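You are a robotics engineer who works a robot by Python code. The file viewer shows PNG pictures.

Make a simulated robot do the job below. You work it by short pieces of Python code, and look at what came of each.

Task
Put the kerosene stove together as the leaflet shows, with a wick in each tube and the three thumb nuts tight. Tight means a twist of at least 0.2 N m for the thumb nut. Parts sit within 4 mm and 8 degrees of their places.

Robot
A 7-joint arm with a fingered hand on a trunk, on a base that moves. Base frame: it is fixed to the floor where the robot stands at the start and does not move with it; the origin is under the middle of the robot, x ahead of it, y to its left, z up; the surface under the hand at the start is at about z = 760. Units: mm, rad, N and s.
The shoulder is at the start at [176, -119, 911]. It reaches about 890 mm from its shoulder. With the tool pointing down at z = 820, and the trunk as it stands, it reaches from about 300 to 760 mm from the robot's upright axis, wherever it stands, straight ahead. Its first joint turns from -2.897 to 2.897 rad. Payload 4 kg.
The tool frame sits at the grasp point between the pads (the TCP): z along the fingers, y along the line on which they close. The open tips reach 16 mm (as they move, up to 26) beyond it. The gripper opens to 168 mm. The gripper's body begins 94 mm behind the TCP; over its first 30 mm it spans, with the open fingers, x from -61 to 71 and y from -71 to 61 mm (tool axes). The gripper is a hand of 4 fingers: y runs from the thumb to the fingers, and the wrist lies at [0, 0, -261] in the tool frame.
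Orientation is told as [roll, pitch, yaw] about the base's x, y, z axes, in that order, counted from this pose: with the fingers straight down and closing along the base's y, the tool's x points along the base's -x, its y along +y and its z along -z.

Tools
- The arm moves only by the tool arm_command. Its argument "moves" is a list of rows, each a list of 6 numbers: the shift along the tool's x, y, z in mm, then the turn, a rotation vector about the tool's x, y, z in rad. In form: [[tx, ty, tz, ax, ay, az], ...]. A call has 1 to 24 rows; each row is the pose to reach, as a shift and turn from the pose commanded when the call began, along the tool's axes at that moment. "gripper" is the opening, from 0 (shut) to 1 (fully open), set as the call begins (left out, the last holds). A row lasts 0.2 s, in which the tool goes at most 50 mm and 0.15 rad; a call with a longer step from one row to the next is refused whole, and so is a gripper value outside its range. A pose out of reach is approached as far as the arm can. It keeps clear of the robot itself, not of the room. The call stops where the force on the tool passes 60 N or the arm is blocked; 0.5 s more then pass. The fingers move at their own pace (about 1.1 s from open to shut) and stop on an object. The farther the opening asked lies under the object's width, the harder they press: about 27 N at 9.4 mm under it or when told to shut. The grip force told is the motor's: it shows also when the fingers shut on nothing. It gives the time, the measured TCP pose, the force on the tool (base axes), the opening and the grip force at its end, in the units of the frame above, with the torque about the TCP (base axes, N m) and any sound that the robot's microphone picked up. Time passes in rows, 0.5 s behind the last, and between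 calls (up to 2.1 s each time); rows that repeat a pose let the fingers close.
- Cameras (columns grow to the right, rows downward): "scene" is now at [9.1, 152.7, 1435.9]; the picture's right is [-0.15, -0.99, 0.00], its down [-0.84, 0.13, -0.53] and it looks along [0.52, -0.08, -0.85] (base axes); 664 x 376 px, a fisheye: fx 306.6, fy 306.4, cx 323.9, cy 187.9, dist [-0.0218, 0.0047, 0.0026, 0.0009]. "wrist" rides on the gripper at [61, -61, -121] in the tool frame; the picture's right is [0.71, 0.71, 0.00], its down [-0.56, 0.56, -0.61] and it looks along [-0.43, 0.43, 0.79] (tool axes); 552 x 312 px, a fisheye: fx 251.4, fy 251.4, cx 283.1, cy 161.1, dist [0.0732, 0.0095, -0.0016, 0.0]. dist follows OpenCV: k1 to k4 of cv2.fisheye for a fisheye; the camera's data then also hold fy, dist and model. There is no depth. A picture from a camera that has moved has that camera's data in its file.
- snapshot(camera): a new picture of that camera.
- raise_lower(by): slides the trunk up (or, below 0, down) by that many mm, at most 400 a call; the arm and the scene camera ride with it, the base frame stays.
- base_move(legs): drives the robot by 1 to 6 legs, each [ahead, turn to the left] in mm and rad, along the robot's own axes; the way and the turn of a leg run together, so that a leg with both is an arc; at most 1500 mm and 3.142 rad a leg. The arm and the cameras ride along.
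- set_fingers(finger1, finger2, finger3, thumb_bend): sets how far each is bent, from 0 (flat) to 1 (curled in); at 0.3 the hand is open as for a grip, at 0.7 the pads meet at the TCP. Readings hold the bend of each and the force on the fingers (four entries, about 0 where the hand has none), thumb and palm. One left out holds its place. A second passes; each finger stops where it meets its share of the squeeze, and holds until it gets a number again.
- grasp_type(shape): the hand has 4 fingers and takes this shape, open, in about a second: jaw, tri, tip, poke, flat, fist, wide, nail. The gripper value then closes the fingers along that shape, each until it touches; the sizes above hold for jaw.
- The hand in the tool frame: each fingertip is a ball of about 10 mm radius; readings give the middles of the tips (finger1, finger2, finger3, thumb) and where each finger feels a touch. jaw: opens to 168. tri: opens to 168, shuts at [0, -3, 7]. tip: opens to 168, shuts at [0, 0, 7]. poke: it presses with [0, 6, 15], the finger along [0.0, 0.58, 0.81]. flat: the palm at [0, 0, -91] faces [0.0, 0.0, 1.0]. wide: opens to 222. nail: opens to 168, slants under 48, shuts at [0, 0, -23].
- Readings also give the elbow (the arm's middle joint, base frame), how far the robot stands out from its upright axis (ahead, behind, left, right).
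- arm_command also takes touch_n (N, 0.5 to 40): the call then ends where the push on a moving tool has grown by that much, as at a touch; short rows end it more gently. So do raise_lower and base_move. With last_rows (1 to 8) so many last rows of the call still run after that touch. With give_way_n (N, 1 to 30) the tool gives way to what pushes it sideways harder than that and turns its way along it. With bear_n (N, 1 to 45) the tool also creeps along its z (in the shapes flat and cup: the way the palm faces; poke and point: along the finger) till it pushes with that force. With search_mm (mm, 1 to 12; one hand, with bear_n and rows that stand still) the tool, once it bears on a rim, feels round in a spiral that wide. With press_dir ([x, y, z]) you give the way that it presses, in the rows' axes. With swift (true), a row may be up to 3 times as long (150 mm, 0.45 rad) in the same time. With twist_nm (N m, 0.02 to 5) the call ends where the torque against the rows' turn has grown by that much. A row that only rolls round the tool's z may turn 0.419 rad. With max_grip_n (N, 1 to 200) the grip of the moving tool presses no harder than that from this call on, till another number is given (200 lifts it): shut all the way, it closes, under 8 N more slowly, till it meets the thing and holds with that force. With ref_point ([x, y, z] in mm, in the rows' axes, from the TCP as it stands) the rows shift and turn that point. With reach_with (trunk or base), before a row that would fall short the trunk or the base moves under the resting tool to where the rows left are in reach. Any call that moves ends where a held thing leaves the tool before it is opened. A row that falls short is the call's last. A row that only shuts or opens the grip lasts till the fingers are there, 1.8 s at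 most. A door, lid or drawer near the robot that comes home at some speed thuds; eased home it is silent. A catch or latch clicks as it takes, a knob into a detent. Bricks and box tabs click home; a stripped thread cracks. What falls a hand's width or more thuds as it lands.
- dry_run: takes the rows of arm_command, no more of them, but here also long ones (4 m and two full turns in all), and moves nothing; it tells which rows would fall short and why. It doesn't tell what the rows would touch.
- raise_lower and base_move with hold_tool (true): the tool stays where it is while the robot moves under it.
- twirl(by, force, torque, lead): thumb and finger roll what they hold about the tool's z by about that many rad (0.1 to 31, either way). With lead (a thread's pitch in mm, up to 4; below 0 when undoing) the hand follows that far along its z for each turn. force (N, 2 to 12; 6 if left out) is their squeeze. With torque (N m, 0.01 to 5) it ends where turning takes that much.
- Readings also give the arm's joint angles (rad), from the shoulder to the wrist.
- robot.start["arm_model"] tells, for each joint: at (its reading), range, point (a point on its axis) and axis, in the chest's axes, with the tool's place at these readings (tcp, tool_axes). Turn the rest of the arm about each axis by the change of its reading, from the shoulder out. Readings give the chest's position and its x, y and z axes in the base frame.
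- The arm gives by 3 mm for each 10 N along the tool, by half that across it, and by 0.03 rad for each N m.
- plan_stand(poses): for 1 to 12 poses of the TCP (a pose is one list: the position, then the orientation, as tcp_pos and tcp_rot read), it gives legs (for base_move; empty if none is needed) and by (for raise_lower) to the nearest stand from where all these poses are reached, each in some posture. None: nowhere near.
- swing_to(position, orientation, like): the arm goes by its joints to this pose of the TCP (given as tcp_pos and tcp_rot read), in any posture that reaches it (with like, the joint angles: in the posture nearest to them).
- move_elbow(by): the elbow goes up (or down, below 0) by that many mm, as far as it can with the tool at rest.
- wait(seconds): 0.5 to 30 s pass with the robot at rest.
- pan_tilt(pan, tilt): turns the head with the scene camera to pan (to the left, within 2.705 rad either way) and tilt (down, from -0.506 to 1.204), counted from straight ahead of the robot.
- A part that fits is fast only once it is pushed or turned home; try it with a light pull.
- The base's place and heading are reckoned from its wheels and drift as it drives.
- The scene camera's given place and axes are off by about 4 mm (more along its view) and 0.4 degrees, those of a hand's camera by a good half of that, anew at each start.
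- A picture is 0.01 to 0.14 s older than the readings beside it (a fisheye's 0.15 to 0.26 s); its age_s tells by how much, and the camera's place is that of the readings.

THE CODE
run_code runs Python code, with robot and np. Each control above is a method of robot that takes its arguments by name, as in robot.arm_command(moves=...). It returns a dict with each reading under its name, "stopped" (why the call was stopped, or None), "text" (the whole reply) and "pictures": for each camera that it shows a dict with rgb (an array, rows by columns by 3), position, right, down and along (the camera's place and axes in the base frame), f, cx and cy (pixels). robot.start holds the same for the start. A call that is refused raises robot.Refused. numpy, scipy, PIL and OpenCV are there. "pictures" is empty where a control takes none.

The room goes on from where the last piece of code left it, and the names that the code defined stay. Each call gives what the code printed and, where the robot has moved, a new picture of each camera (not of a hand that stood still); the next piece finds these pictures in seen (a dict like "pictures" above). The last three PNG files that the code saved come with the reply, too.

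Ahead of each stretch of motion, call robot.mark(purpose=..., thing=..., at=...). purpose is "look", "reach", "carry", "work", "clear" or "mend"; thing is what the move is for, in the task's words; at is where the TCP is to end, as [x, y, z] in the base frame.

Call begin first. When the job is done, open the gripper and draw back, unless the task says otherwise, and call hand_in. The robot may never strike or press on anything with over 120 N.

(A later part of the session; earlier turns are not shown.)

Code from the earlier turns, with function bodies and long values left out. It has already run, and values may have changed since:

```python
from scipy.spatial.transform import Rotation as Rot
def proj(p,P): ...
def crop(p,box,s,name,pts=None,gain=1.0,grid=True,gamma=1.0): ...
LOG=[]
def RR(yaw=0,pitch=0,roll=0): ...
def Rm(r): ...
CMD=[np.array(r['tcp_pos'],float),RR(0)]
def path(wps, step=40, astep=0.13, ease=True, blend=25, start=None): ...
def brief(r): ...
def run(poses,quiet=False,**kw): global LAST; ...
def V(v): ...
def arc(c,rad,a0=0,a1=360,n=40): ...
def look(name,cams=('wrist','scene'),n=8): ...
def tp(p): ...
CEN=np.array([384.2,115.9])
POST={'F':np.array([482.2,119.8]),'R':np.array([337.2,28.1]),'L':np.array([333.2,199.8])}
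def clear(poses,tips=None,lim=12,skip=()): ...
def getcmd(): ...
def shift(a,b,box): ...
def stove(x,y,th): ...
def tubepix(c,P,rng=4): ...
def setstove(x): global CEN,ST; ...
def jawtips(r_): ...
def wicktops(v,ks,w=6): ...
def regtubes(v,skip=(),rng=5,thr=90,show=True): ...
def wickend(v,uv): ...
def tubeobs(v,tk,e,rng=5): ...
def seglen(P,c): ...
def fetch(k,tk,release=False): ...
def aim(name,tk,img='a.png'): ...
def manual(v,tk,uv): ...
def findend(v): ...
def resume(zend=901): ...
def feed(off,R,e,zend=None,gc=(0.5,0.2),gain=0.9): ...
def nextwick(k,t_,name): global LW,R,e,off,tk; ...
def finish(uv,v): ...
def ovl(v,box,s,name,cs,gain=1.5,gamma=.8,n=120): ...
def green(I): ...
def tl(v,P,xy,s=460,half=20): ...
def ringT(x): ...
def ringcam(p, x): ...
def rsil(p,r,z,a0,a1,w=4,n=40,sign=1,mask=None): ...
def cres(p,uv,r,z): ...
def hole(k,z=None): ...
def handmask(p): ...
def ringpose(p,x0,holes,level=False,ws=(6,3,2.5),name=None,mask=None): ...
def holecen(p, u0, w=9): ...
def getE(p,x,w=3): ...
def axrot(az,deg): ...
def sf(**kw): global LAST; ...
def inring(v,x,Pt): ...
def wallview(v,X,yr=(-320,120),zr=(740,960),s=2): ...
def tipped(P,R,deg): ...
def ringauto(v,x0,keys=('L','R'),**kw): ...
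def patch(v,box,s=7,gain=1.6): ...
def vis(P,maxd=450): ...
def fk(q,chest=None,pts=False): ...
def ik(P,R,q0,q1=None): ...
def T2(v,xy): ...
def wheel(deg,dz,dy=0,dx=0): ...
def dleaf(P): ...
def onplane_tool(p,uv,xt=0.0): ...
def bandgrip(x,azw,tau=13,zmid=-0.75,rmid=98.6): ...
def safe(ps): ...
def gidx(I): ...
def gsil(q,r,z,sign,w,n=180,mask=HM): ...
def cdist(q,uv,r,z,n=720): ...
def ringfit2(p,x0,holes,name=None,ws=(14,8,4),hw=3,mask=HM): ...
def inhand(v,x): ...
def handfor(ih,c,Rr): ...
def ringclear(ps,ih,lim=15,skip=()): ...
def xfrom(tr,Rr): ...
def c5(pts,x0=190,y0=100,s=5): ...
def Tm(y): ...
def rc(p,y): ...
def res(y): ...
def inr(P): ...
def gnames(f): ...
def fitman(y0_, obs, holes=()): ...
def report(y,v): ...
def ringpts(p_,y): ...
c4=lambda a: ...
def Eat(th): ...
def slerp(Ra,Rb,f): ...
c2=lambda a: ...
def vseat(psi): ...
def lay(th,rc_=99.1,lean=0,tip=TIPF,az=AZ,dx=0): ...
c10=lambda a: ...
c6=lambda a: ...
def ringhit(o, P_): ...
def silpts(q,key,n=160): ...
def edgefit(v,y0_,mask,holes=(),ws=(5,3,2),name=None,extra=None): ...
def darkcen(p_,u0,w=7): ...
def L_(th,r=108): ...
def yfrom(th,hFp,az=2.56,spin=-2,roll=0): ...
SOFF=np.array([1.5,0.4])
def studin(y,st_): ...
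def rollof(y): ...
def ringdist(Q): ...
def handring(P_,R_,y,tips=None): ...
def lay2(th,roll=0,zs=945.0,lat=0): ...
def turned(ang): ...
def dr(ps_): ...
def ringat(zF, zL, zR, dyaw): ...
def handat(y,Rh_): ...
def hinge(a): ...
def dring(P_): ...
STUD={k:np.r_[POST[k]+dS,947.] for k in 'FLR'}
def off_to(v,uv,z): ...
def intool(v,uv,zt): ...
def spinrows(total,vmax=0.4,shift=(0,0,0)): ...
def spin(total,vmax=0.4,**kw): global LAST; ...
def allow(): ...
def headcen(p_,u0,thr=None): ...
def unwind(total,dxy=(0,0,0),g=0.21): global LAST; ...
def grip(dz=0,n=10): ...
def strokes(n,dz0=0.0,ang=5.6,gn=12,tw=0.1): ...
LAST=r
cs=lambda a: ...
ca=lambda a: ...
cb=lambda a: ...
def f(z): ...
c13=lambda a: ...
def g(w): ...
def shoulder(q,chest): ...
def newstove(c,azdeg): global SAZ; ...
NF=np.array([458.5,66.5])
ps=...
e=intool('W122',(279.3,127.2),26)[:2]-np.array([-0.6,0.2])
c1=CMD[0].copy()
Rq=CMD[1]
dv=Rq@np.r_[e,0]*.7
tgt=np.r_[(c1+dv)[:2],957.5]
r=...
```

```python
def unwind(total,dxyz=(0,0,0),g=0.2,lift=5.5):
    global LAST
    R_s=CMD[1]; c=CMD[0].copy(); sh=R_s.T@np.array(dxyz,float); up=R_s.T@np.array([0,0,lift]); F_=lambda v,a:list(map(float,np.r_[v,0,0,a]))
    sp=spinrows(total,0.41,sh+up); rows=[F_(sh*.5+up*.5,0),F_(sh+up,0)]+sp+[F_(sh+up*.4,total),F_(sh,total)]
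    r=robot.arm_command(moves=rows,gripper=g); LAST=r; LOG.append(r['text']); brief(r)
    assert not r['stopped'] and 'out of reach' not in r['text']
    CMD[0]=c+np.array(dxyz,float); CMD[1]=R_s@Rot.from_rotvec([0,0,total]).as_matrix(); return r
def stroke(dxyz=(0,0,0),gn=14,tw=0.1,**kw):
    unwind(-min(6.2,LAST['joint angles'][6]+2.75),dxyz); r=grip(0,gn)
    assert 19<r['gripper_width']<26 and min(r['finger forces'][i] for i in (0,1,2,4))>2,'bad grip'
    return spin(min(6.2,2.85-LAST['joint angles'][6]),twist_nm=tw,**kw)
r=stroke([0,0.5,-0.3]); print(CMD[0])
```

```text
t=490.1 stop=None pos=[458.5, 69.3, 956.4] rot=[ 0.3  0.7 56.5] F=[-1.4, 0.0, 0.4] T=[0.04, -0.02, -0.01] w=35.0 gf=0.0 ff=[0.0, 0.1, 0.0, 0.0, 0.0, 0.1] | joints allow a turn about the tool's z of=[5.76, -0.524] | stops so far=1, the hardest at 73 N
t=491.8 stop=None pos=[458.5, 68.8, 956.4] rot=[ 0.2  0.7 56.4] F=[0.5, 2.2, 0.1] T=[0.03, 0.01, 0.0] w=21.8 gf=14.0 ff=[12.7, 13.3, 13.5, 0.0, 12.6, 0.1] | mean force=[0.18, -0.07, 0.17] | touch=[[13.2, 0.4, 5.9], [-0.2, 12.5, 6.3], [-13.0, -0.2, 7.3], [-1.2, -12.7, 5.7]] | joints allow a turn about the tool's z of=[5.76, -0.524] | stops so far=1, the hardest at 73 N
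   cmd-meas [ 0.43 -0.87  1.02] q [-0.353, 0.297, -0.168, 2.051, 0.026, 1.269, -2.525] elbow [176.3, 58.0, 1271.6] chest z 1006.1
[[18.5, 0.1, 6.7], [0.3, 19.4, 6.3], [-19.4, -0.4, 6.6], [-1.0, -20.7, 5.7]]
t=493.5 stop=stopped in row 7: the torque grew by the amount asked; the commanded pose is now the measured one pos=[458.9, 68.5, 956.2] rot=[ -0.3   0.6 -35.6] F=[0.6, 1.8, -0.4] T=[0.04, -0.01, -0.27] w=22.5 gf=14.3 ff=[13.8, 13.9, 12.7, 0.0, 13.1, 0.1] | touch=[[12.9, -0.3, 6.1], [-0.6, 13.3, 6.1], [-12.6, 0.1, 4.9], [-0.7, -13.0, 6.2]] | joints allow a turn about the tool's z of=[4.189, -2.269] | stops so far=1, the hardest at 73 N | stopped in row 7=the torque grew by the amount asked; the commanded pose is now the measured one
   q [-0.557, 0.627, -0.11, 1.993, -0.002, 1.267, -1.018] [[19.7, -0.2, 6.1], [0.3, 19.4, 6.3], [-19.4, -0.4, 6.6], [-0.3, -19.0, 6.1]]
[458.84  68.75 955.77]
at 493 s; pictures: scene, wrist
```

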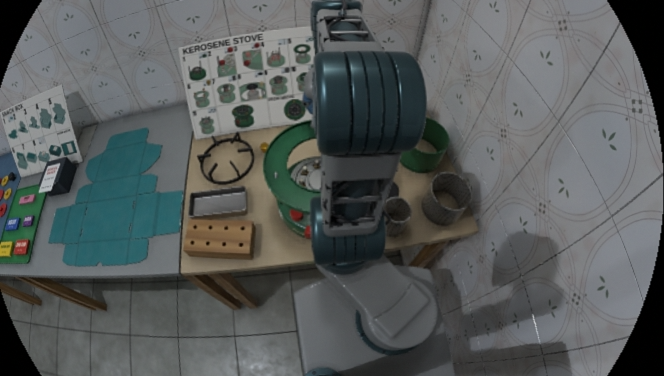

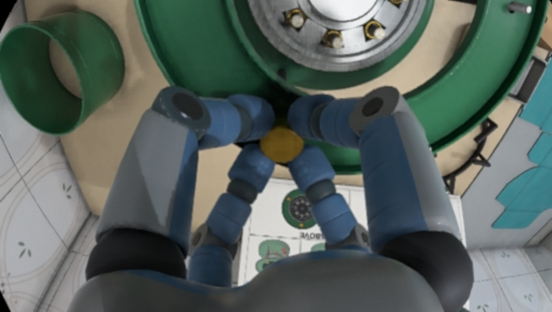

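```python
def nudge(a,**kw):
    global LAST
    n_=max(2,int(np.ceil(a/0.05))); rows=[[0,0,0,0,0,float(a*(i+1)/n_)] for i in range(n_)]; rows+=[rows[-1]]
    R_s=CMD[1]; r=robot.arm_command(moves=rows,**kw); LAST=r; LOG.append(r['text'])
    print('yaw',round(np.degrees(r['tcp_rot'][2]),1),'Tz',r['ft_torque'][2],'F',r['force'],'ff',r['finger forces'],r['stopped'])
    if r['stopped']: CMD[1]=RR(np.degrees(r['tcp_rot'][2])); CMD[0]=getcmd()
    else: CMD[1]=R_s@Rot.from_rotvec([0,0,a]).as_matrix()
    return r
CMD[1]=Rm(LAST)
r=nudge(0.15,max_grip_n=20)
for i in range(6):
    if r['ft_torque'][2]>0.30: break
    r=nudge(0.15 if r['ft_torque'][2]<0.12 else 0.07)
```

```text
yaw -43.3 Tz 0.36 F [-0.9, -0.3, 0.4] ff [17.8, 17.9, 17.6, 0.0, 18.0, 0.0] None
at 494 s; pictures: scene, wrist
```

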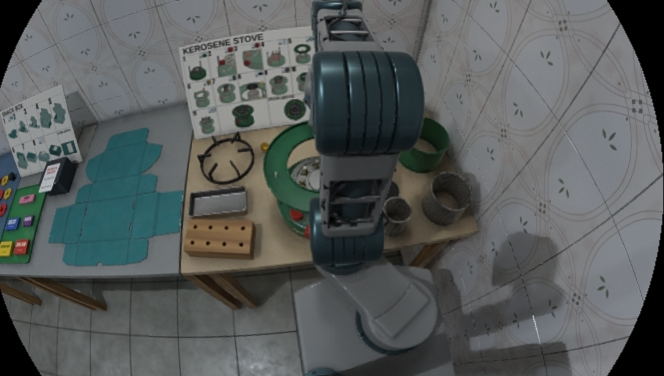

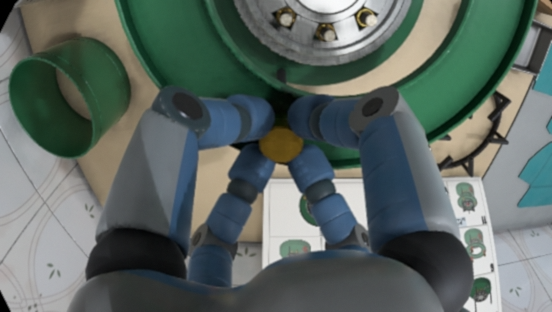

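```python
NB=np.array([688.5,-160.5]); c1=CMD[0].copy(); Rq=CMD[1]
ps0=[(c1+[0,0,2],Rq),(c1+[0,0,14],Rq)]
ps=ps0+path([(c1+[5,-3,45],Rq),((580,-60,965),RR(0)),((NB[0]-8,NB[1]+5,870),RR(30)),((NB[0],NB[1],815),RR(35))],step=34,astep=0.13,blend=22,start=ps0[-1])
print(len(ps),clear(ps[2:],tips=jawtips(27),lim=15),dr(ps),dr([ps[-1],(np.r_[NB,787],RR(35))]))
```

```text
17 {} every row is in reach every row is in reach
at 494 s; pictures: scene, wrist
```

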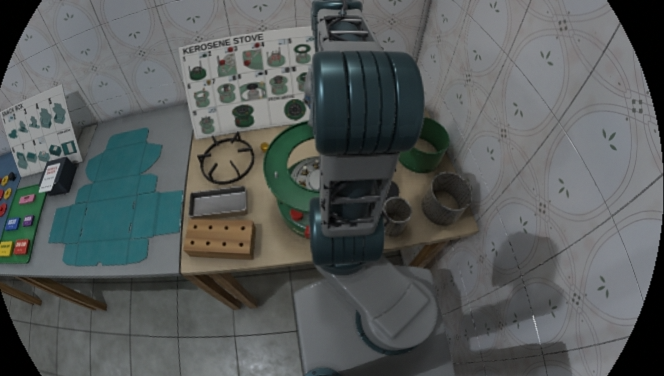

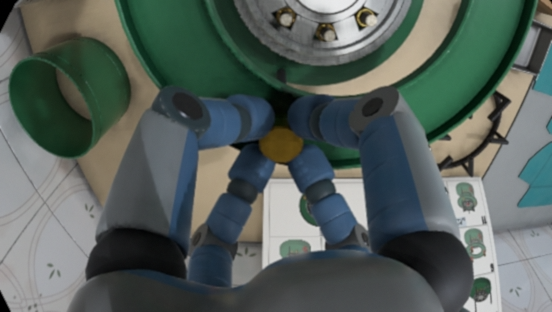

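```python
robot.mark(purpose='reach',thing='thumb nut',at=[689,-160,788])
r=run([(c1,Rq)]+ps+[ps[-1]],gripper=0.22)
look('124'); p=V('W124'); crop(p,(240,80,320,170),10,'a.png',gamma=.7,pts=proj(p,arc([*NB,786],12.25,0,360,24)))
```

```text
t=500.0 stop=None pos=[688.4, -158.4, 816.8] rot=[ 0.   0.2 35.4] F=[-0.4, 0.5, -0.6] T=[-0.01, 0.03, 0.02] w=35.8 gf=0.1 ff=[0.1, 0.0, 0.1, 0.1, 0.1, 0.0] | joints allow a turn about the tool's z of=[6.283, -0.524] | stops so far=1, the hardest at 73 N
   cmd-meas [ 0.1 -2.1 -1.8] q [0.112, 0.166, 0.923, 0.979, 0.003, 1.241, -2.47] elbow [420.3, -77.6, 1137.8] chest z 1005.9
124 cmd [ 688.5 -160.5  815. ] read [ 688.4 -158.4  816.8] cam [ 689.62 -159.51  816.32] [ 0.03  0.1  35.44]
at 500 s; pictures: scene, wrist, a.png
```

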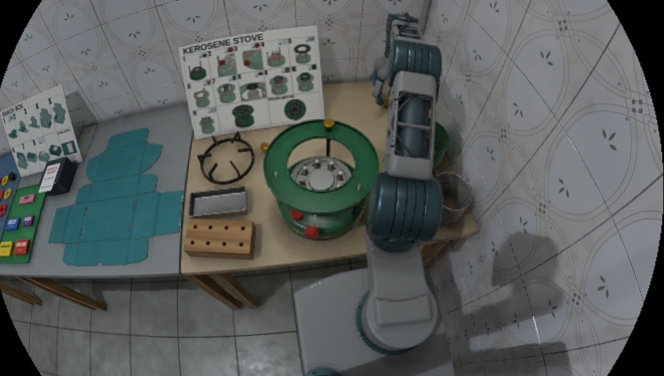

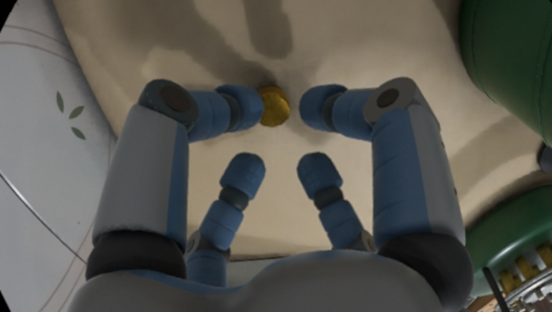

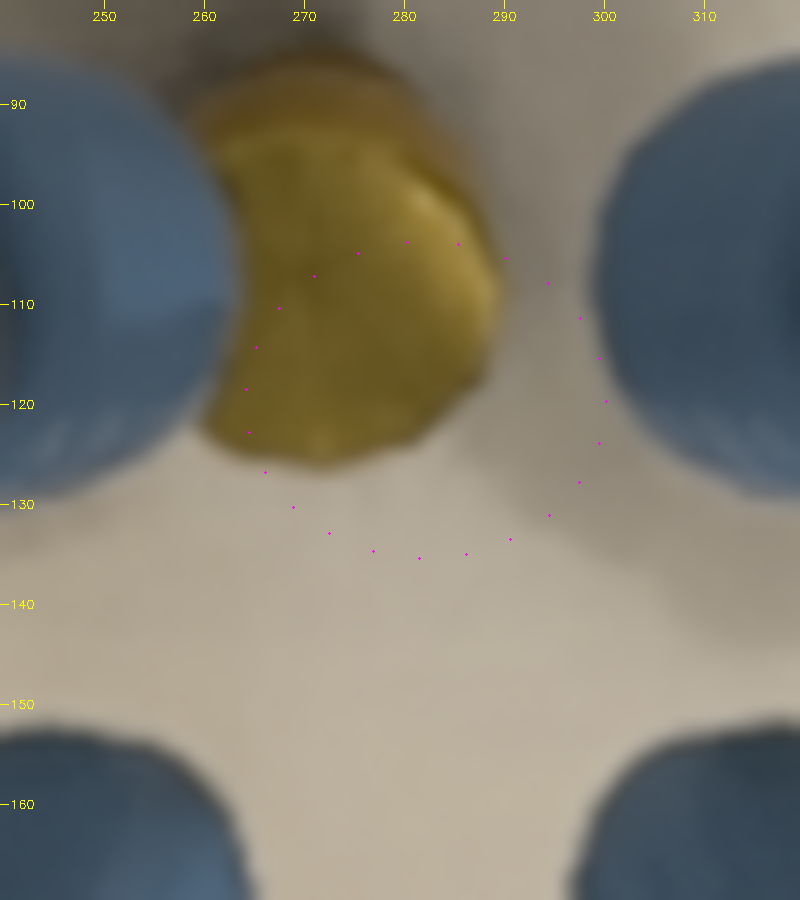

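```python
Pn,o=off_to('W124',(271.4,109.7),786); print(Pn,o)
c1=CMD[0].copy(); Rq=CMD[1]; tgt=np.r_[c1[:2]+0.95*o[:2],786.8]
ps=[(np.r_[c1[:2]+.6*o[:2],812],Rq),(np.r_[tgt[:2],806],Rq),(np.r_[tgt[:2],797],Rq),(np.r_[tgt[:2],790],Rq),(tgt,Rq)]
print(dr(ps))
if safe(ps):
    r=run(ps); r=grip(0,10)
    look('125',cams=('wrist',),n=4); crop(V('W125'),(240,90,320,180),10,'a.png',gamma=.6)
crop(V('S124'),(250,105,400,250),7,'b.png',gamma=.6)
```

```text
[ 694.19 -169.46  786.  ] [  4.56  -9.95 -30.32]
every row is in reach
t=501.2 stop=None pos=[695.0, -167.7, 788.3] rot=[ 0.1  0.3 35.4] F=[0.6, 0.9, 0.0] T=[-0.04, -0.01, -0.01] w=35.8 gf=0.0 ff=[0.0, 0.0, 0.0, 0.1, 0.0, 0.1] | joints allow a turn about the tool's z of=[5.585, -0.524] | stops so far=1, the hardest at 73 N
   cmd-meas [-2.16 -2.25 -1.5 ] q [0.129, 0.155, 1.0, 0.935, 0.003, 1.208, -2.477] elbow [424.8, -91.1, 1118.3] chest z 1005.9
t=502.4 stop=None pos=[695.1, -167.8, 788.5] rot=[ 0.1  0.2 35.4] F=[0.2, 0.3, -0.2] T=[0.03, 0.01, 0.01] w=19.7 gf=7.4 ff=[6.2, 6.6, 5.1, 0.0, 7.6, 0.0] | mean force=[0.0, -0.16, 0.11] | touch=[[14.1, 0.5, 7.4], [-0.1, 13.8, 6.7], [-11.8, 0.3, 6.7], [0.7, -12.1, 7.4]] | joints allow a turn about the tool's z of=[5.585, -0.524] | stops so far=1, the hardest at 73 N
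   cmd-meas [-2.26 -2.15 -1.7 ] q [0.129, 0.155, 0.998, 0.937, 0.003, 1.208, -2.477] elbow [424.8, -91.1, 1118.3] chest z 1005.9
[[20.8, 0.1, 7.4], [-0.1, 20.6, 7.3], [-18.1, -0.3, 5.7], [-0.2, -19.2, 7.0]]
125 cmd [ 692.84 -169.95  786.8 ] read [ 695.1 -167.8  788.5] cam [ 693.17 -167.18  788.34] [ 0.08  0.13 35.33]
at 502 s; pictures: scene, wrist, a.png, b.png
```

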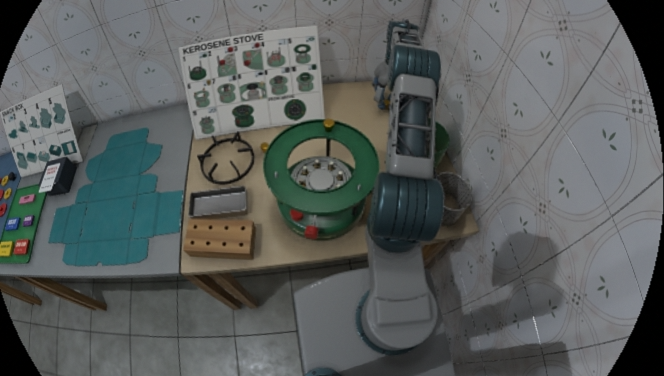

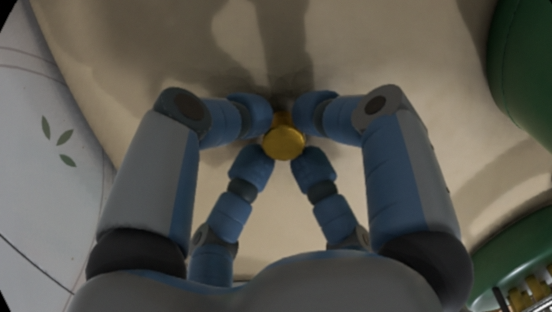

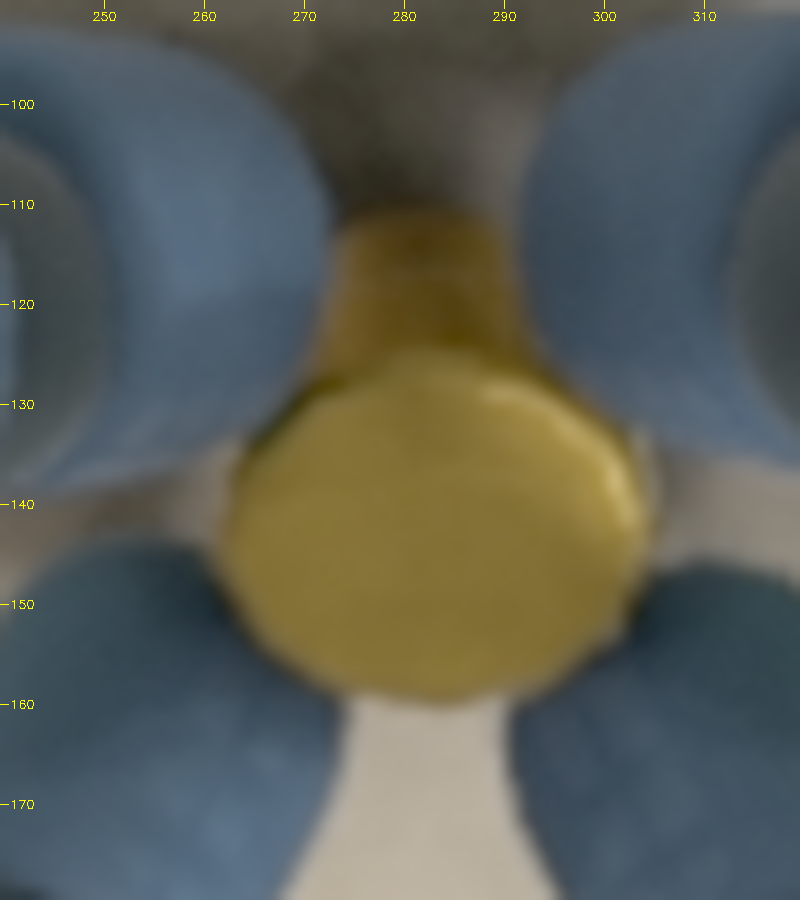

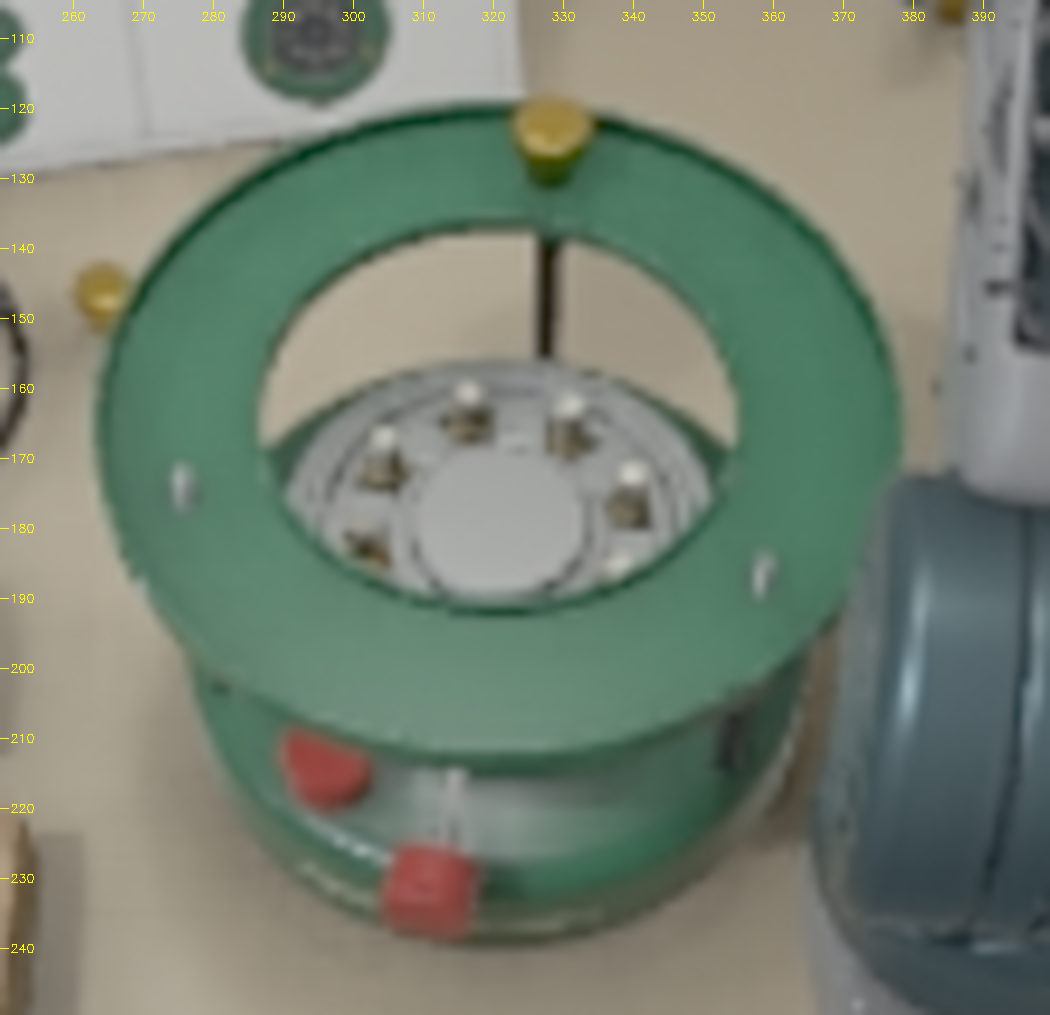

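```python
robot.mark(purpose='carry',thing='thumb nut',at=[290,35,972])
c1=CMD[0].copy(); Rq=CMD[1]
ps=path([(c1+[-4,2,50],Rq),((620,-110,1000),RR(50))],step=38,astep=0.13,blend=25)
if safe(ps):
    r=run(ps); t0=np.array(r['tcp_pos']); b0=np.array(r['robot x, y, heading'])
    r=robot.base_move(legs=[[-104,0]]); LAST=r; LOG.append(r['text']); brief(r); print(r['robot x, y, heading'],r['chest position'])
    dh=r['robot x, y, heading'][2]-b0[2]; CMD[1]=Rot.from_euler('z',dh).as_matrix()@CMD[1]; CMD[0]=getcmd(); print(CMD[0])
    look('126'); crop(V('S126'),(240,70,480,240),4,'b.png',gamma=.6,pts=proj(V('S126'),np.array(list(STUD.values())))+SOFF)
```

```text
t=504.5 stop=None pos=[623.6, -107.1, 1000.3] rot=[-0.1 -0.1 50.5] F=[0.2, 0.1, -0.9] T=[-0.04, -0.02, 0.01] w=19.5 gf=10.1 ff=[9.2, 10.0, 7.4, 0.0, 10.5, 0.0] | touch=[[13.7, 0.2, 6.8], [-0.5, 14.4, 7.5], [-11.7, 0.3, 6.0], [0.1, -12.0, 6.5]] | joints allow a turn about the tool's z of=[5.934, -0.698] | stops so far=1, the hardest at 73 N
   cmd-meas [-3.6 -2.9 -0.3] q [0.129, 0.07, 0.461, 1.105, 0.009, 1.573, -2.658] elbow [342.8, -49.8, 1223.7] chest z 1003.4
t=506.3 stop=None pos=[522.3, -108.1, 999.8] rot=[-0.1  0.  50.4] F=[-0.4, 0.6, -1.1] T=[0.02, -0.01, 0.01] w=19.5 gf=10.0 ff=[9.2, 10.1, 7.6, 0.0, 10.5, 0.0] | touch=[[13.6, -0.3, 7.1], [-0.2, 13.4, 7.1], [-12.5, 0.6, 6.5], [0.0, -11.5, 7.0]] | stops so far=1, the hardest at 73 N
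[-130.6, 1.1, 0.001] [-130.4, 0.8, 1005.5]
[ 522.21 -107.59  999.85]
126 cmd [ 522.21 -107.59  999.85] read [ 522.3 -108.1  999.8] cam [ 521.55 -107.95  999.68] [-0.09 -0.06 50.5 ]
at 506 s; pictures: scene, wrist, b.png
```

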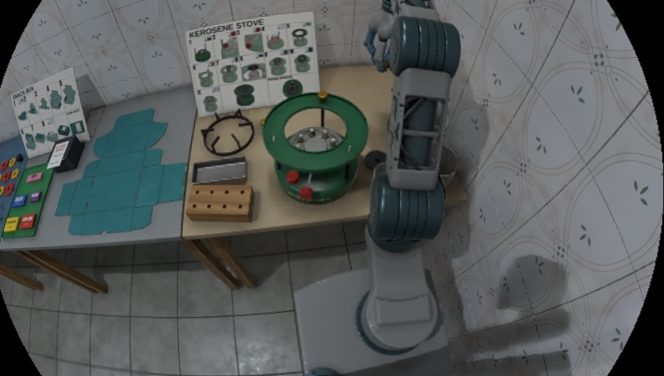

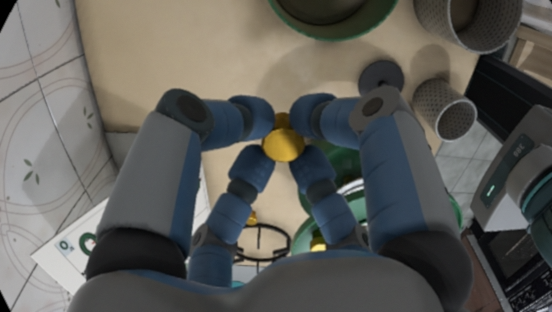

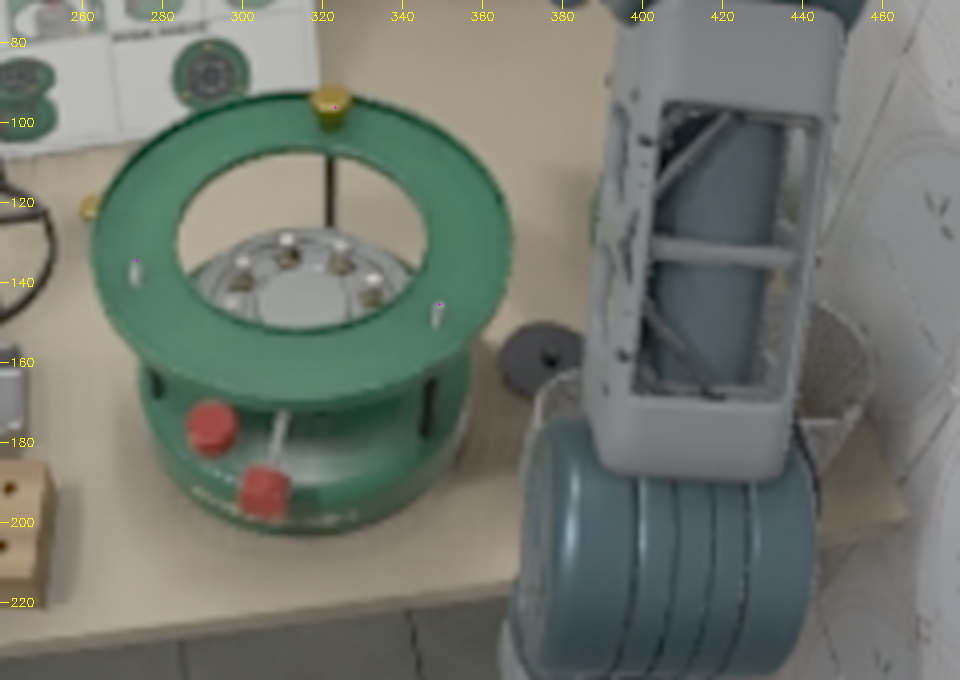

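```python
S_=STUD['R']
ps=path([((S_[0]+25,S_[1]-15,1003),RR(66)),((S_[0],S_[1],992),RR(68))],step=36,astep=0.13,blend=15)
print(dr(ps))
if safe(ps):
    r=run(ps+[ps[-1]]); print(r['fingertips'])
    look('127',cams=('wrist',)); crop(V('W127'),(240,80,320,170),10,'a.png',gamma=.7)
```

```text
every row is in reach
t=509.1 stop=None pos=[290.2, 34.0, 991.0] rot=[-0.3  0.1 68.4] F=[0.2, -0.8, -0.9] T=[0.0, 0.0, -0.01] w=19.5 gf=9.9 ff=[8.9, 10.3, 7.6, 0.0, 10.7, 0.0] | touch=[[13.4, -0.2, 7.3], [-0.3, 14.0, 6.6], [-12.6, -0.7, 5.9], [0.2, -11.9, 7.0]] | joints allow a turn about the tool's z of=[6.109, -0.524] | stops so far=1, the hardest at 73 N
   cmd-meas [-0.03  1.25  1.  ] q [-0.082, -0.037, -0.499, 2.196, 0.038, 1.44, -2.683] elbow [2.3, 3.9, 1250.4] chest z 1005.0
[[20.0, 0.0, 7.0], [0.0, 20.5, 6.7], [-18.1, -0.3, 5.7], [-0.2, -19.2, 7.0]]
127 cmd [290.17  35.25 992.  ] read [290.2  34.  991. ] cam [289.12  32.53 989.76] [-0.33  0.18 68.42]
at 509 s; pictures: scene, wrist, a.png
```

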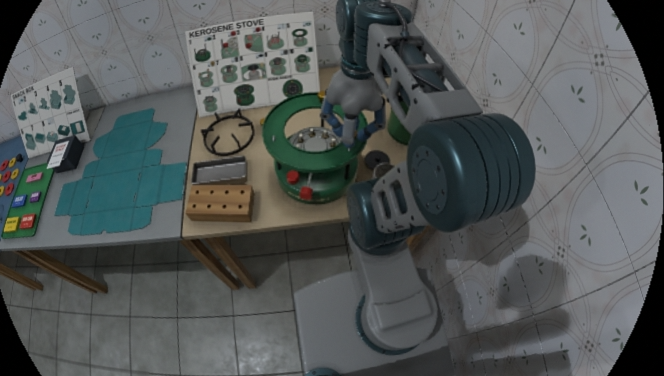

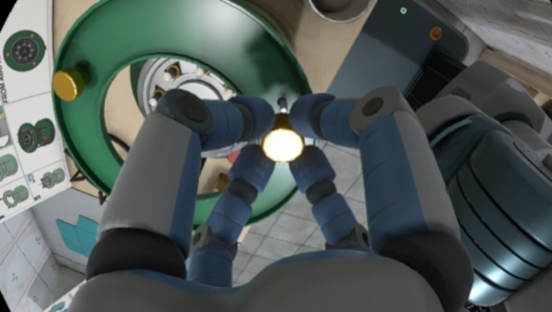

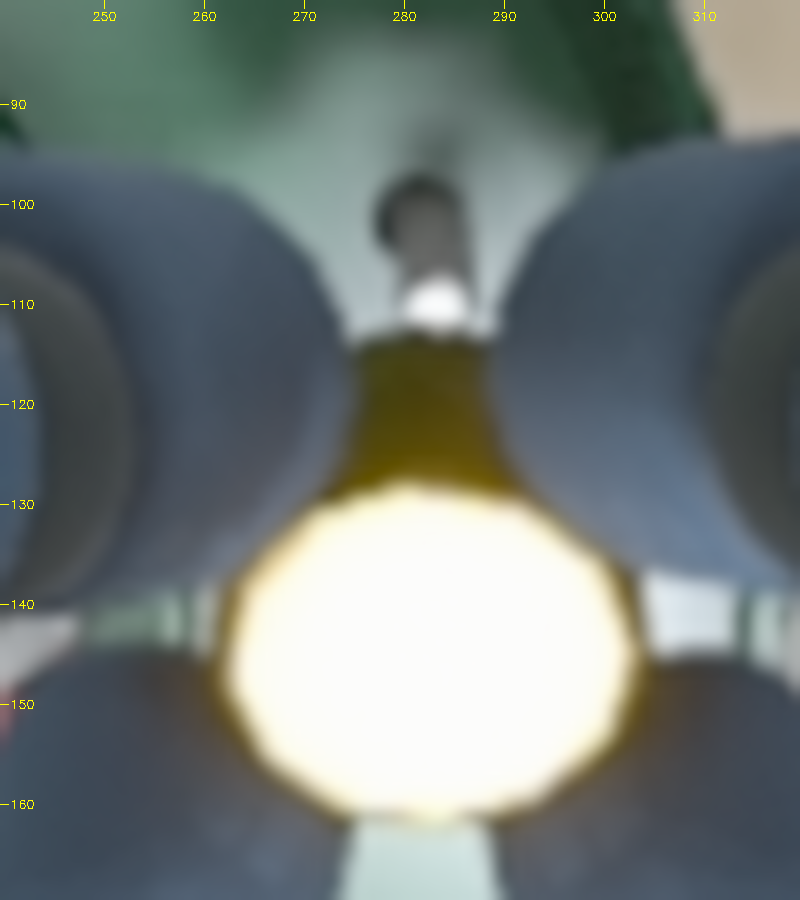

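```python
def nuterr(v,head,foot,stud,ztop=3.0):
    t_,R_=tp(V(v)); zs=(t_[2]+V(v)['tcp'][2])/2-946.3
    h=intool(v,head,ztop)[:2]; f_=intool(v,foot,ztop+25.5)[:2]-9*np.array([.7071,-.7071]); s_=intool(v,stud,zs)[:2]
    print('head',h.round(2),'foot',f_.round(2),'stud',s_.round(2),'zs',round(zs,1)); return s_-(h+f_)/2
e=nuterr('W127',(282.7,144.6),(282.5,112.7),(283.1,110.0)); print(e)
c1=CMD[0].copy(); Rq=CMD[1]; dv=Rq@np.r_[e,0]*.85; dv[2]=0
robot.mark(purpose='carry',thing='thumb nut',at=[290,35,966])
ps=[(c1+dv+[0,0,-z],Rq) for z in (5,10,14,17,20,23,26,29,32)]
if np.hypot(*e)<4 and safe(ps):
    r=run(ps,touch_n=3); print(r['fingertips']); CMD[1]=Rq; CMD[0]=getcmd(); print(CMD[0])
    look('128',cams=('wrist',),n=4); crop(V('W128'),(240,80,320,170),10,'a.png',gamma=.7)
```

```text
head [0.56 1.2 ] foot [-0.1   1.74] stud [ 2.52 -0.24] zs 44.1
[ 2.29 -1.7 ]
t=511.1 stop=stopped in row 7: the force on the tool changed by as much as was asked; the commanded pose now lies on the row's line, as far along as the tool got pos=[289.3, 29.6, 970.6] rot=[-0.2  0.1 68.4] F=[-0.4, 0.0, -0.1] T=[0.0, 0.0, -0.01] w=19.8 gf=10.3 ff=[8.8, 10.9, 8.9, 0.1, 10.9, 0.0] | touch=[[14.1, 0.3, 7.0], [-0.1, 13.0, 6.7], [-11.5, -0.2, 6.8], [-0.5, -12.2, 6.8]] | joints allow a turn about the tool's z of=[6.109, -0.524] | stops so far=1, the hardest at 73 N | stopped in row 7=the force on the tool changed by as much as was asked; the commanded pose now lies on the row's line, as far along as the tool got
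   cmd-meas [0. 0. 0.] q [-0.07, -0.038, -0.499, 2.265, 0.021, 1.37, -2.677] elbow [0.9, 2.2, 1250.3] chest z 1005.0
[[20.0, 0.0, 7.0], [0.0, 20.5, 6.7], [-19.5, -0.1, 7.1], [-0.2, -19.2, 7.0]]
[289.56  31.21 971.2 ]
128 cmd [289.56  31.21 971.2 ] read [289.3  29.6 970.6] cam [289.47  30.2  970.92] [-0.39  0.15 68.33]
at 511 s; pictures: scene, wrist, a.png
```

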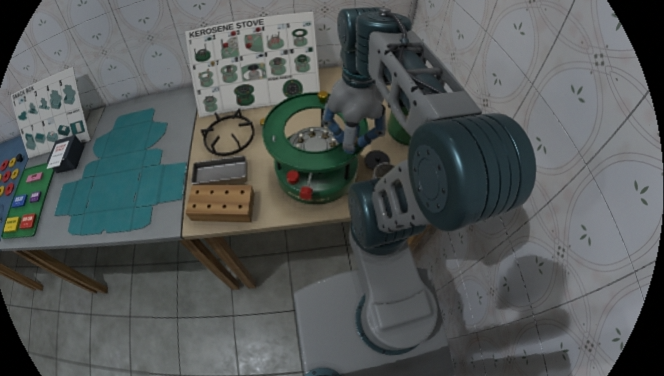

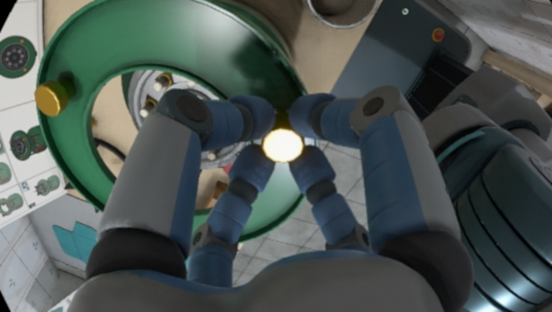

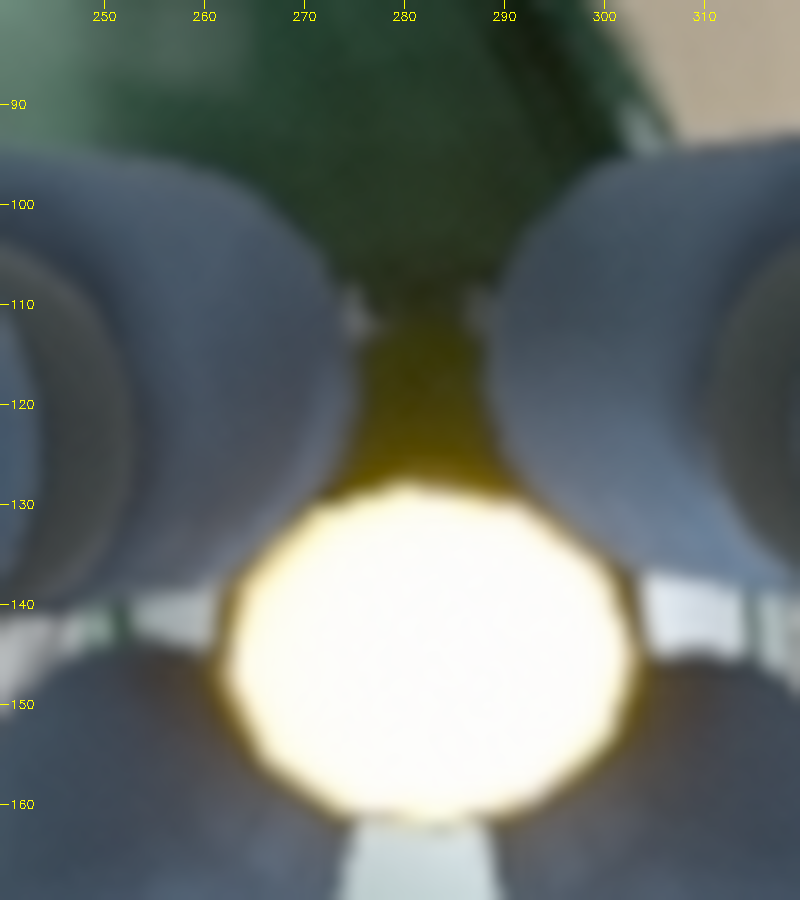

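```python
r=robot.arm_command(moves=[[0,0,0,0,0,0]]*3,bear_n=4,search_mm=3); LAST=r; LOG.append(r['text']); brief(r); print(r['fingertips'])
CMD[1]=Rq; CMD[0]=getcmd(); print(CMD[0])
look('129',cams=('wrist',),n=4); crop(V('W129'),(240,80,320,170),10,'a.png',gamma=.7)
```

```text
t=515.7 stop=stopped in row 3: it sank and bears again, or is held from two sides; the commanded pose is now the measured one pos=[289.7, 33.6, 960.9] rot=[ 0.3 -0.3 68.4] F=[0.8, -0.3, 2.0] T=[0.0, -0.01, 0.0] w=20.0 gf=10.3 ff=[9.3, 10.9, 9.2, 0.1, 11.2, 0.0] | mean force=[0.15, 0.75, 1.08] | touch=[[13.4, -0.2, 6.8], [0.0, 13.5, 5.7], [-12.3, 0.6, 5.9], [0.1, -11.6, 7.2]] | joints allow a turn about the tool's z of=[6.109, -0.524] | the tool went since the first touch=[0.4, 2.7, -10.1] | stops so far=1, the hardest at 73 N | stopped in row 3=it sank and bears again, or is held from two sides; the commanded pose is now the measured one
[[20.0, 0.0, 7.0], [0.0, 20.5, 6.7], [-19.1, -0.5, 5.9], [-0.2, -19.2, 7.0]]
[290.25  32.84 959.9 ]
129 cmd [290.25  32.84 959.9 ] read [289.7  33.6 960.9] cam [289.05  32.72 961.14] [ 0.18 -0.24 68.49]
at 516 s; pictures: scene, wrist, a.png
```

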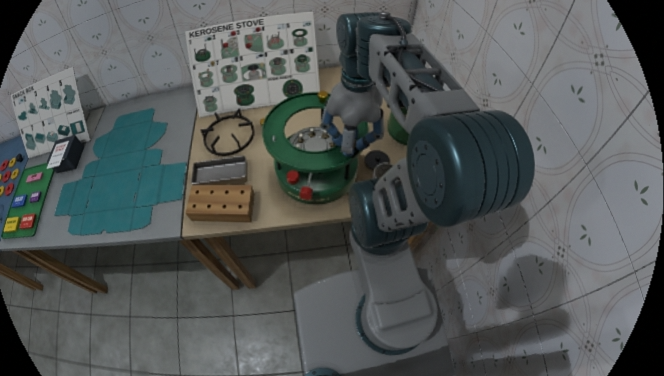

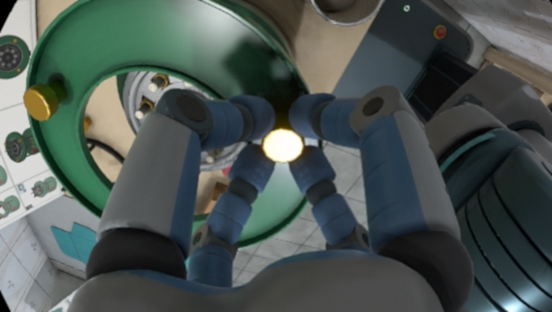

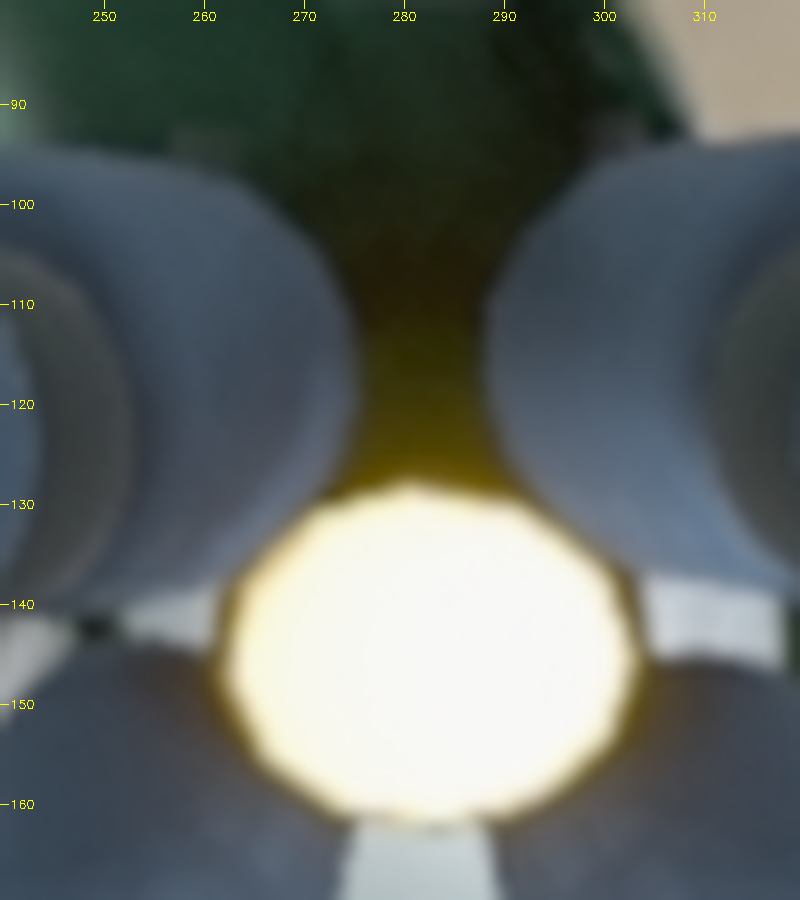

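```python
robot.mark(purpose='work',thing='thumb nut',at=[290,33,957])
r=spin(2.85-LAST['joint angles'][6],bear_n=3,twist_nm=0.1,max_grip_n=14); print(CMD[0])
if not r['stopped']:
    r=stroke([0,0,max(959.5-CMD[0][2],0)],bear_n=2); print(CMD[0])
```

```text
t=519.2 stop=None pos=[291.2, 33.7, 959.7] rot=[ -0.1  -0.7 113.6] F=[-2.5, -0.7, -0.1] T=[-0.02, 0.04, 0.02] w=20.4 gf=14.1 ff=[12.1, 15.6, 12.1, 0.1, 14.3, 0.0] | touch=[[12.8, 0.4, 6.8], [0.0, 14.1, 4.9], [-12.1, -0.6, 5.8], [0.0, -11.6, 5.5]] | joints allow a turn about the tool's z of=[0.524, -6.109] | stops so far=1, the hardest at 73 N
   q [-0.764, 1.11, -0.244, 2.107, -0.028, 1.288, 2.414] [[19.9, -0.3, 5.9], [-0.3, 18.7, 5.9], [-19.1, -0.5, 5.9], [0.1, -18.3, 5.8]]
[289.85  32.6  958.12]
t=523.2 stop=None pos=[290.4, 32.3, 960.2] rot=[ 0.3 -0.1 49.8] F=[0.1, 0.6, -0.3] T=[0.0, -0.01, 0.01] w=33.4 gf=0.0 ff=[0.0, 0.1, 0.1, 0.1, 0.0, 0.0] | joints allow a turn about the tool's z of=[5.76, -0.873] | stops so far=1, the hardest at 73 N
t=524.6 stop=None pos=[289.6, 32.9, 960.9] rot=[ 0.4 -0.1 49.7] F=[-0.9, 0.1, -0.9] T=[0.03, 0.01, -0.04] w=21.0 gf=13.9 ff=[12.7, 13.4, 12.0, 0.0, 12.7, 0.0] | mean force=[-0.52, 0.05, 0.22] | touch=[[13.1, 0.2, 6.9], [-0.6, 14.1, 7.8], [-11.8, 0.0, 5.8], [-0.5, -12.0, 5.6]] | joints allow a turn about the tool's z of=[5.76, -0.873] | stops so far=1, the hardest at 73 N
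   cmd-meas [ 0.25 -0.3  -1.4 ] q [-0.038, -0.075, -0.483, 2.292, -0.024, 1.335, -2.3] elbow [8.7, -5.0, 1254.4] chest z 1003.8
[[20.2, -0.5, 6.7], [-0.2, 20.6, 7.0], [-19.6, 0.5, 5.7], [0.0, -18.5, 6.5]]
t=527.9 stop=None pos=[289.8, 32.8, 958.3] rot=[ -0.3  -0.4 114.1] F=[-2.6, 1.3, 1.6] T=[-0.01, 0.06, 0.04] w=21.8 gf=13.7 ff=[13.4, 15.1, 13.7, 0.0, 12.8, 0.0] | touch=[[12.4, -0.3, 7.0], [-0.1, 14.3, 6.9], [-12.9, -0.5, 6.1], [-0.2, -11.6, 6.6]] | joints allow a turn about the tool's z of=[0.524, -6.109] | stops so far=1, the hardest at 73 N
   q [-0.731, 1.07, -0.269, 2.131, -0.031, 1.281, 2.414] [[19.2, 0.4, 6.0], [-0.2, 20.6, 7.0], [-19.6, 0.5, 5.7], [0.0, -18.5, 6.5]]
[290.75  32.42 958.05]
at 528 s; pictures: scene, wrist
```

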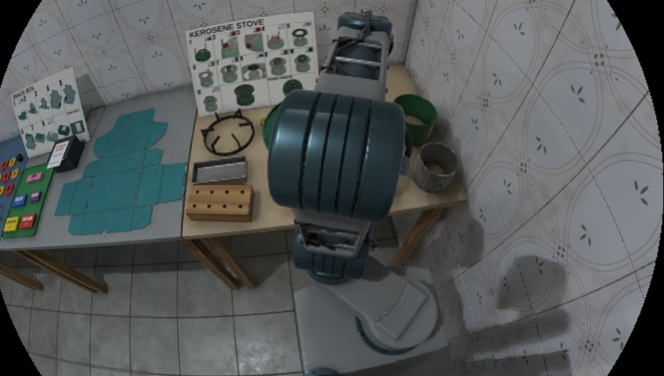

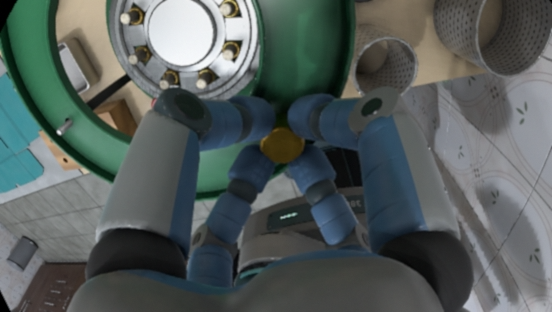

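```python
def stroke(dxyz=(0,0,0),gn=14,tw=0.1,**kw):
    unwind(max(-6.0,allow()[1]+0.2),dxyz); r=grip(0,gn)
    assert 19<r['gripper_width']<26 and min(r['finger forces'][i] for i in (0,1,2,4))>2,'bad grip'
    return spin(min(6.0,allow()[0]-0.15),twist_nm=tw,**kw)
for i in range(3):
    r=stroke([-0.6 if i==0 else 0,0.3 if i==0 else 0,957.6-CMD[0][2]]); print(CMD[0])
    if r['stopped']: break
```

```text
t=532.1 stop=None pos=[289.3, 33.4, 957.9] rot=[ 0.1 -0.6 93.3] F=[0.4, 0.1, 0.1] T=[-0.01, 0.0, 0.0] w=33.3 gf=0.1 ff=[0.0, 0.1, 0.0, 0.0, 0.0, 0.0] | joints allow a turn about the tool's z of=[6.283, -0.175] | stops so far=1, the hardest at 73 N
t=533.5 stop=None pos=[289.3, 32.9, 957.4] rot=[ 0.1 -0.7 93.1] F=[-0.4, 0.7, -0.1] T=[-0.04, 0.09, -0.02] w=21.8 gf=13.5 ff=[12.6, 13.4, 12.3, 0.0, 12.9, 0.1] | mean force=[0.09, 0.25, 0.28] | touch=[[13.2, -0.1, 7.5], [-0.6, 14.1, 6.7], [-13.4, 0.1, 6.5], [-0.6, -11.6, 6.1]] | joints allow a turn about the tool's z of=[6.283, -0.175] | stops so far=1, the hardest at 73 N
   cmd-meas [ 0.85 -0.18  0.2 ] q [0.178, -0.452, -0.443, 2.276, -0.042, 1.309, -2.88] elbow [17.9, -50.3, 1258.8] chest z 1004.1
[[18.5, 0.4, 5.5], [0.5, 20.2, 7.3], [-18.9, 0.1, 6.2], [-0.1, -18.3, 6.0]]
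t=537.8 stop=None pos=[289.9, 33.0, 955.5] rot=[  0.1  -0.2 109.2] F=[0.3, 2.1, -2.8] T=[0.0, 0.0, 0.02] w=21.9 gf=14.4 ff=[12.2, 12.7, 13.0, 0.0, 11.8, 0.0] | touch=[[13.4, -0.1, 5.6], [0.1, 13.0, 5.7], [-12.5, -0.3, 5.8], [0.2, -12.6, 6.2]] | joints allow a turn about the tool's z of=[0.524, -6.109] | stops so far=1, the hardest at 73 N
   q [-0.707, 1.031, -0.281, 2.152, -0.017, 1.274, 2.498] [[18.5, 0.4, 5.5], [0.1, 19.8, 5.7], [-18.9, 0.1, 6.2], [-0.1, -18.3, 6.0]]
[290.26  32.82 957.85]
t=542.8 stop=None pos=[290.4, 33.1, 957.3] rot=[ 0.3 -0.3 87.9] F=[-0.5, -0.5, -0.4] T=[0.02, 0.04, -0.01] w=34.3 gf=0.0 ff=[0.0, 0.0, 0.1, 0.0, 0.0, 0.1] | joints allow a turn about the tool's z of=[6.283, -0.349] | stops so far=1, the hardest at 73 N
t=543.9 stop=None pos=[290.0, 32.8, 957.0] rot=[ 0.3 -0.3 87.9] F=[-0.7, 0.1, -0.4] T=[-0.01, 0.03, -0.04] w=22.7 gf=9.9 ff=[9.5, 9.5, 8.3, 0.0, 7.5, 0.0] | mean force=[-0.43, -0.2, 0.35] | touch=[[13.4, -0.6, 7.3], [0.0, 14.4, 5.6], [-13.4, -0.2, 5.6], [-0.1, -12.0, 5.5]] | joints allow a turn about the tool's z of=[6.283, -0.349] | stops so far=1, the hardest at 73 N
   cmd-meas [0.26 0.02 0.6 ] q [0.159, -0.431, -0.445, 2.276, -0.024, 1.314, -2.808] elbow [21.4, -51.2, 1257.4] chest z 1004.3
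[[20.1, 0.2, 6.3], [0.7, 19.9, 6.7], [-19.7, 0.5, 5.9], [-0.4, -19.2, 5.8]]
t=547.7 stop=None pos=[289.1, 32.6, 956.6] rot=[ -0.1  -0.3 103.9] F=[3.0, 0.3, -0.9] T=[0.0, 0.01, -0.01] w=21.9 gf=14.2 ff=[13.2, 13.3, 11.3, 0.0, 12.4, 0.1] | touch=[[13.4, 0.3, 6.5], [-0.8, 12.7, 7.3], [-12.8, 0.2, 6.4], [-0.4, -11.8, 6.0]] | joints allow a turn about the tool's z of=[0.349, -6.283] | stops so far=1, the hardest at 73 N
   q [-0.707, 1.03, -0.283, 2.152, -0.014, 1.276, 2.59] [[19.2, -0.2, 6.9], [0.7, 19.9, 6.7], [-19.7, 0.5, 5.9], [-0.4, -19.2, 5.8]]
[289.5   32.76 957.58]
t=552.1 stop=None pos=[289.4, 31.6, 957.3] rot=[ 0.2 -0.5 88.1] F=[-1.0, 0.1, -0.8] T=[-0.01, 0.01, 0.0] w=32.6 gf=0.0 ff=[0.1, 0.0, 0.0, 0.0, 0.0, 0.0] | joints allow a turn about the tool's z of=[6.283, -0.349] | stops so far=1, the hardest at 73 N
t=553.5 stop=None pos=[289.7, 31.7, 956.9] rot=[ 0.1 -0.4 87.9] F=[2.5, 0.5, -0.5] T=[0.0, -0.02, -0.04] w=19.3 gf=14.0 ff=[12.0, 13.0, 13.6, 0.1, 14.9, 0.1] | mean force=[0.9, 0.04, 0.22] | touch=[[13.3, -0.9, 6.7], [-0.7, 14.6, 6.8], [-13.4, 1.3, 7.2], [-0.3, -11.8, 7.3]] | joints allow a turn about the tool's z of=[6.283, -0.349] | stops so far=1, the hardest at 73 N
   cmd-meas [-0.2   1.06  0.7 ] q [0.164, -0.433, -0.449, 2.278, -0.03, 1.314, -2.805] elbow [14.3, -49.7, 1257.7] chest z 1004.1
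[[18.4, 0.1, 5.8], [0.5, 20.0, 6.9], [-20.0, 0.1, 6.3], [-0.5, -18.9, 7.0]]
t=556.7 stop=stopped in row 14: the torque grew by the amount asked; the commanded pose is now the measured one pos=[289.6, 33.8, 956.6] rot=[ -0.4  -0.4 178.8] F=[-2.2, 0.4, 0.4] T=[0.03, 0.0, -0.27] w=19.6 gf=13.7 ff=[13.5, 14.4, 13.9, 0.0, 15.0, 0.0] | touch=[[13.2, -1.1, 5.6], [1.2, 14.5, 5.6], [-13.2, 1.0, 7.1], [-1.0, -12.1, 7.3]] | joints allow a turn about the tool's z of=[1.745, -5.061] | stops so far=1, the hardest at 73 N | stopped in row 14=the torque grew by the amount asked; the commanded pose is now the measured one
   q [-0.564, 0.827, -0.349, 2.208, -0.017, 1.292, 1.346] [[18.4, 0.1, 5.8], [-0.1, 20.1, 6.3], [-20.0, 0.1, 6.3], [-0.5, -18.9, 7.0]]
[290.06  33.09 955.85]
at 557 s; pictures: scene, wrist
```

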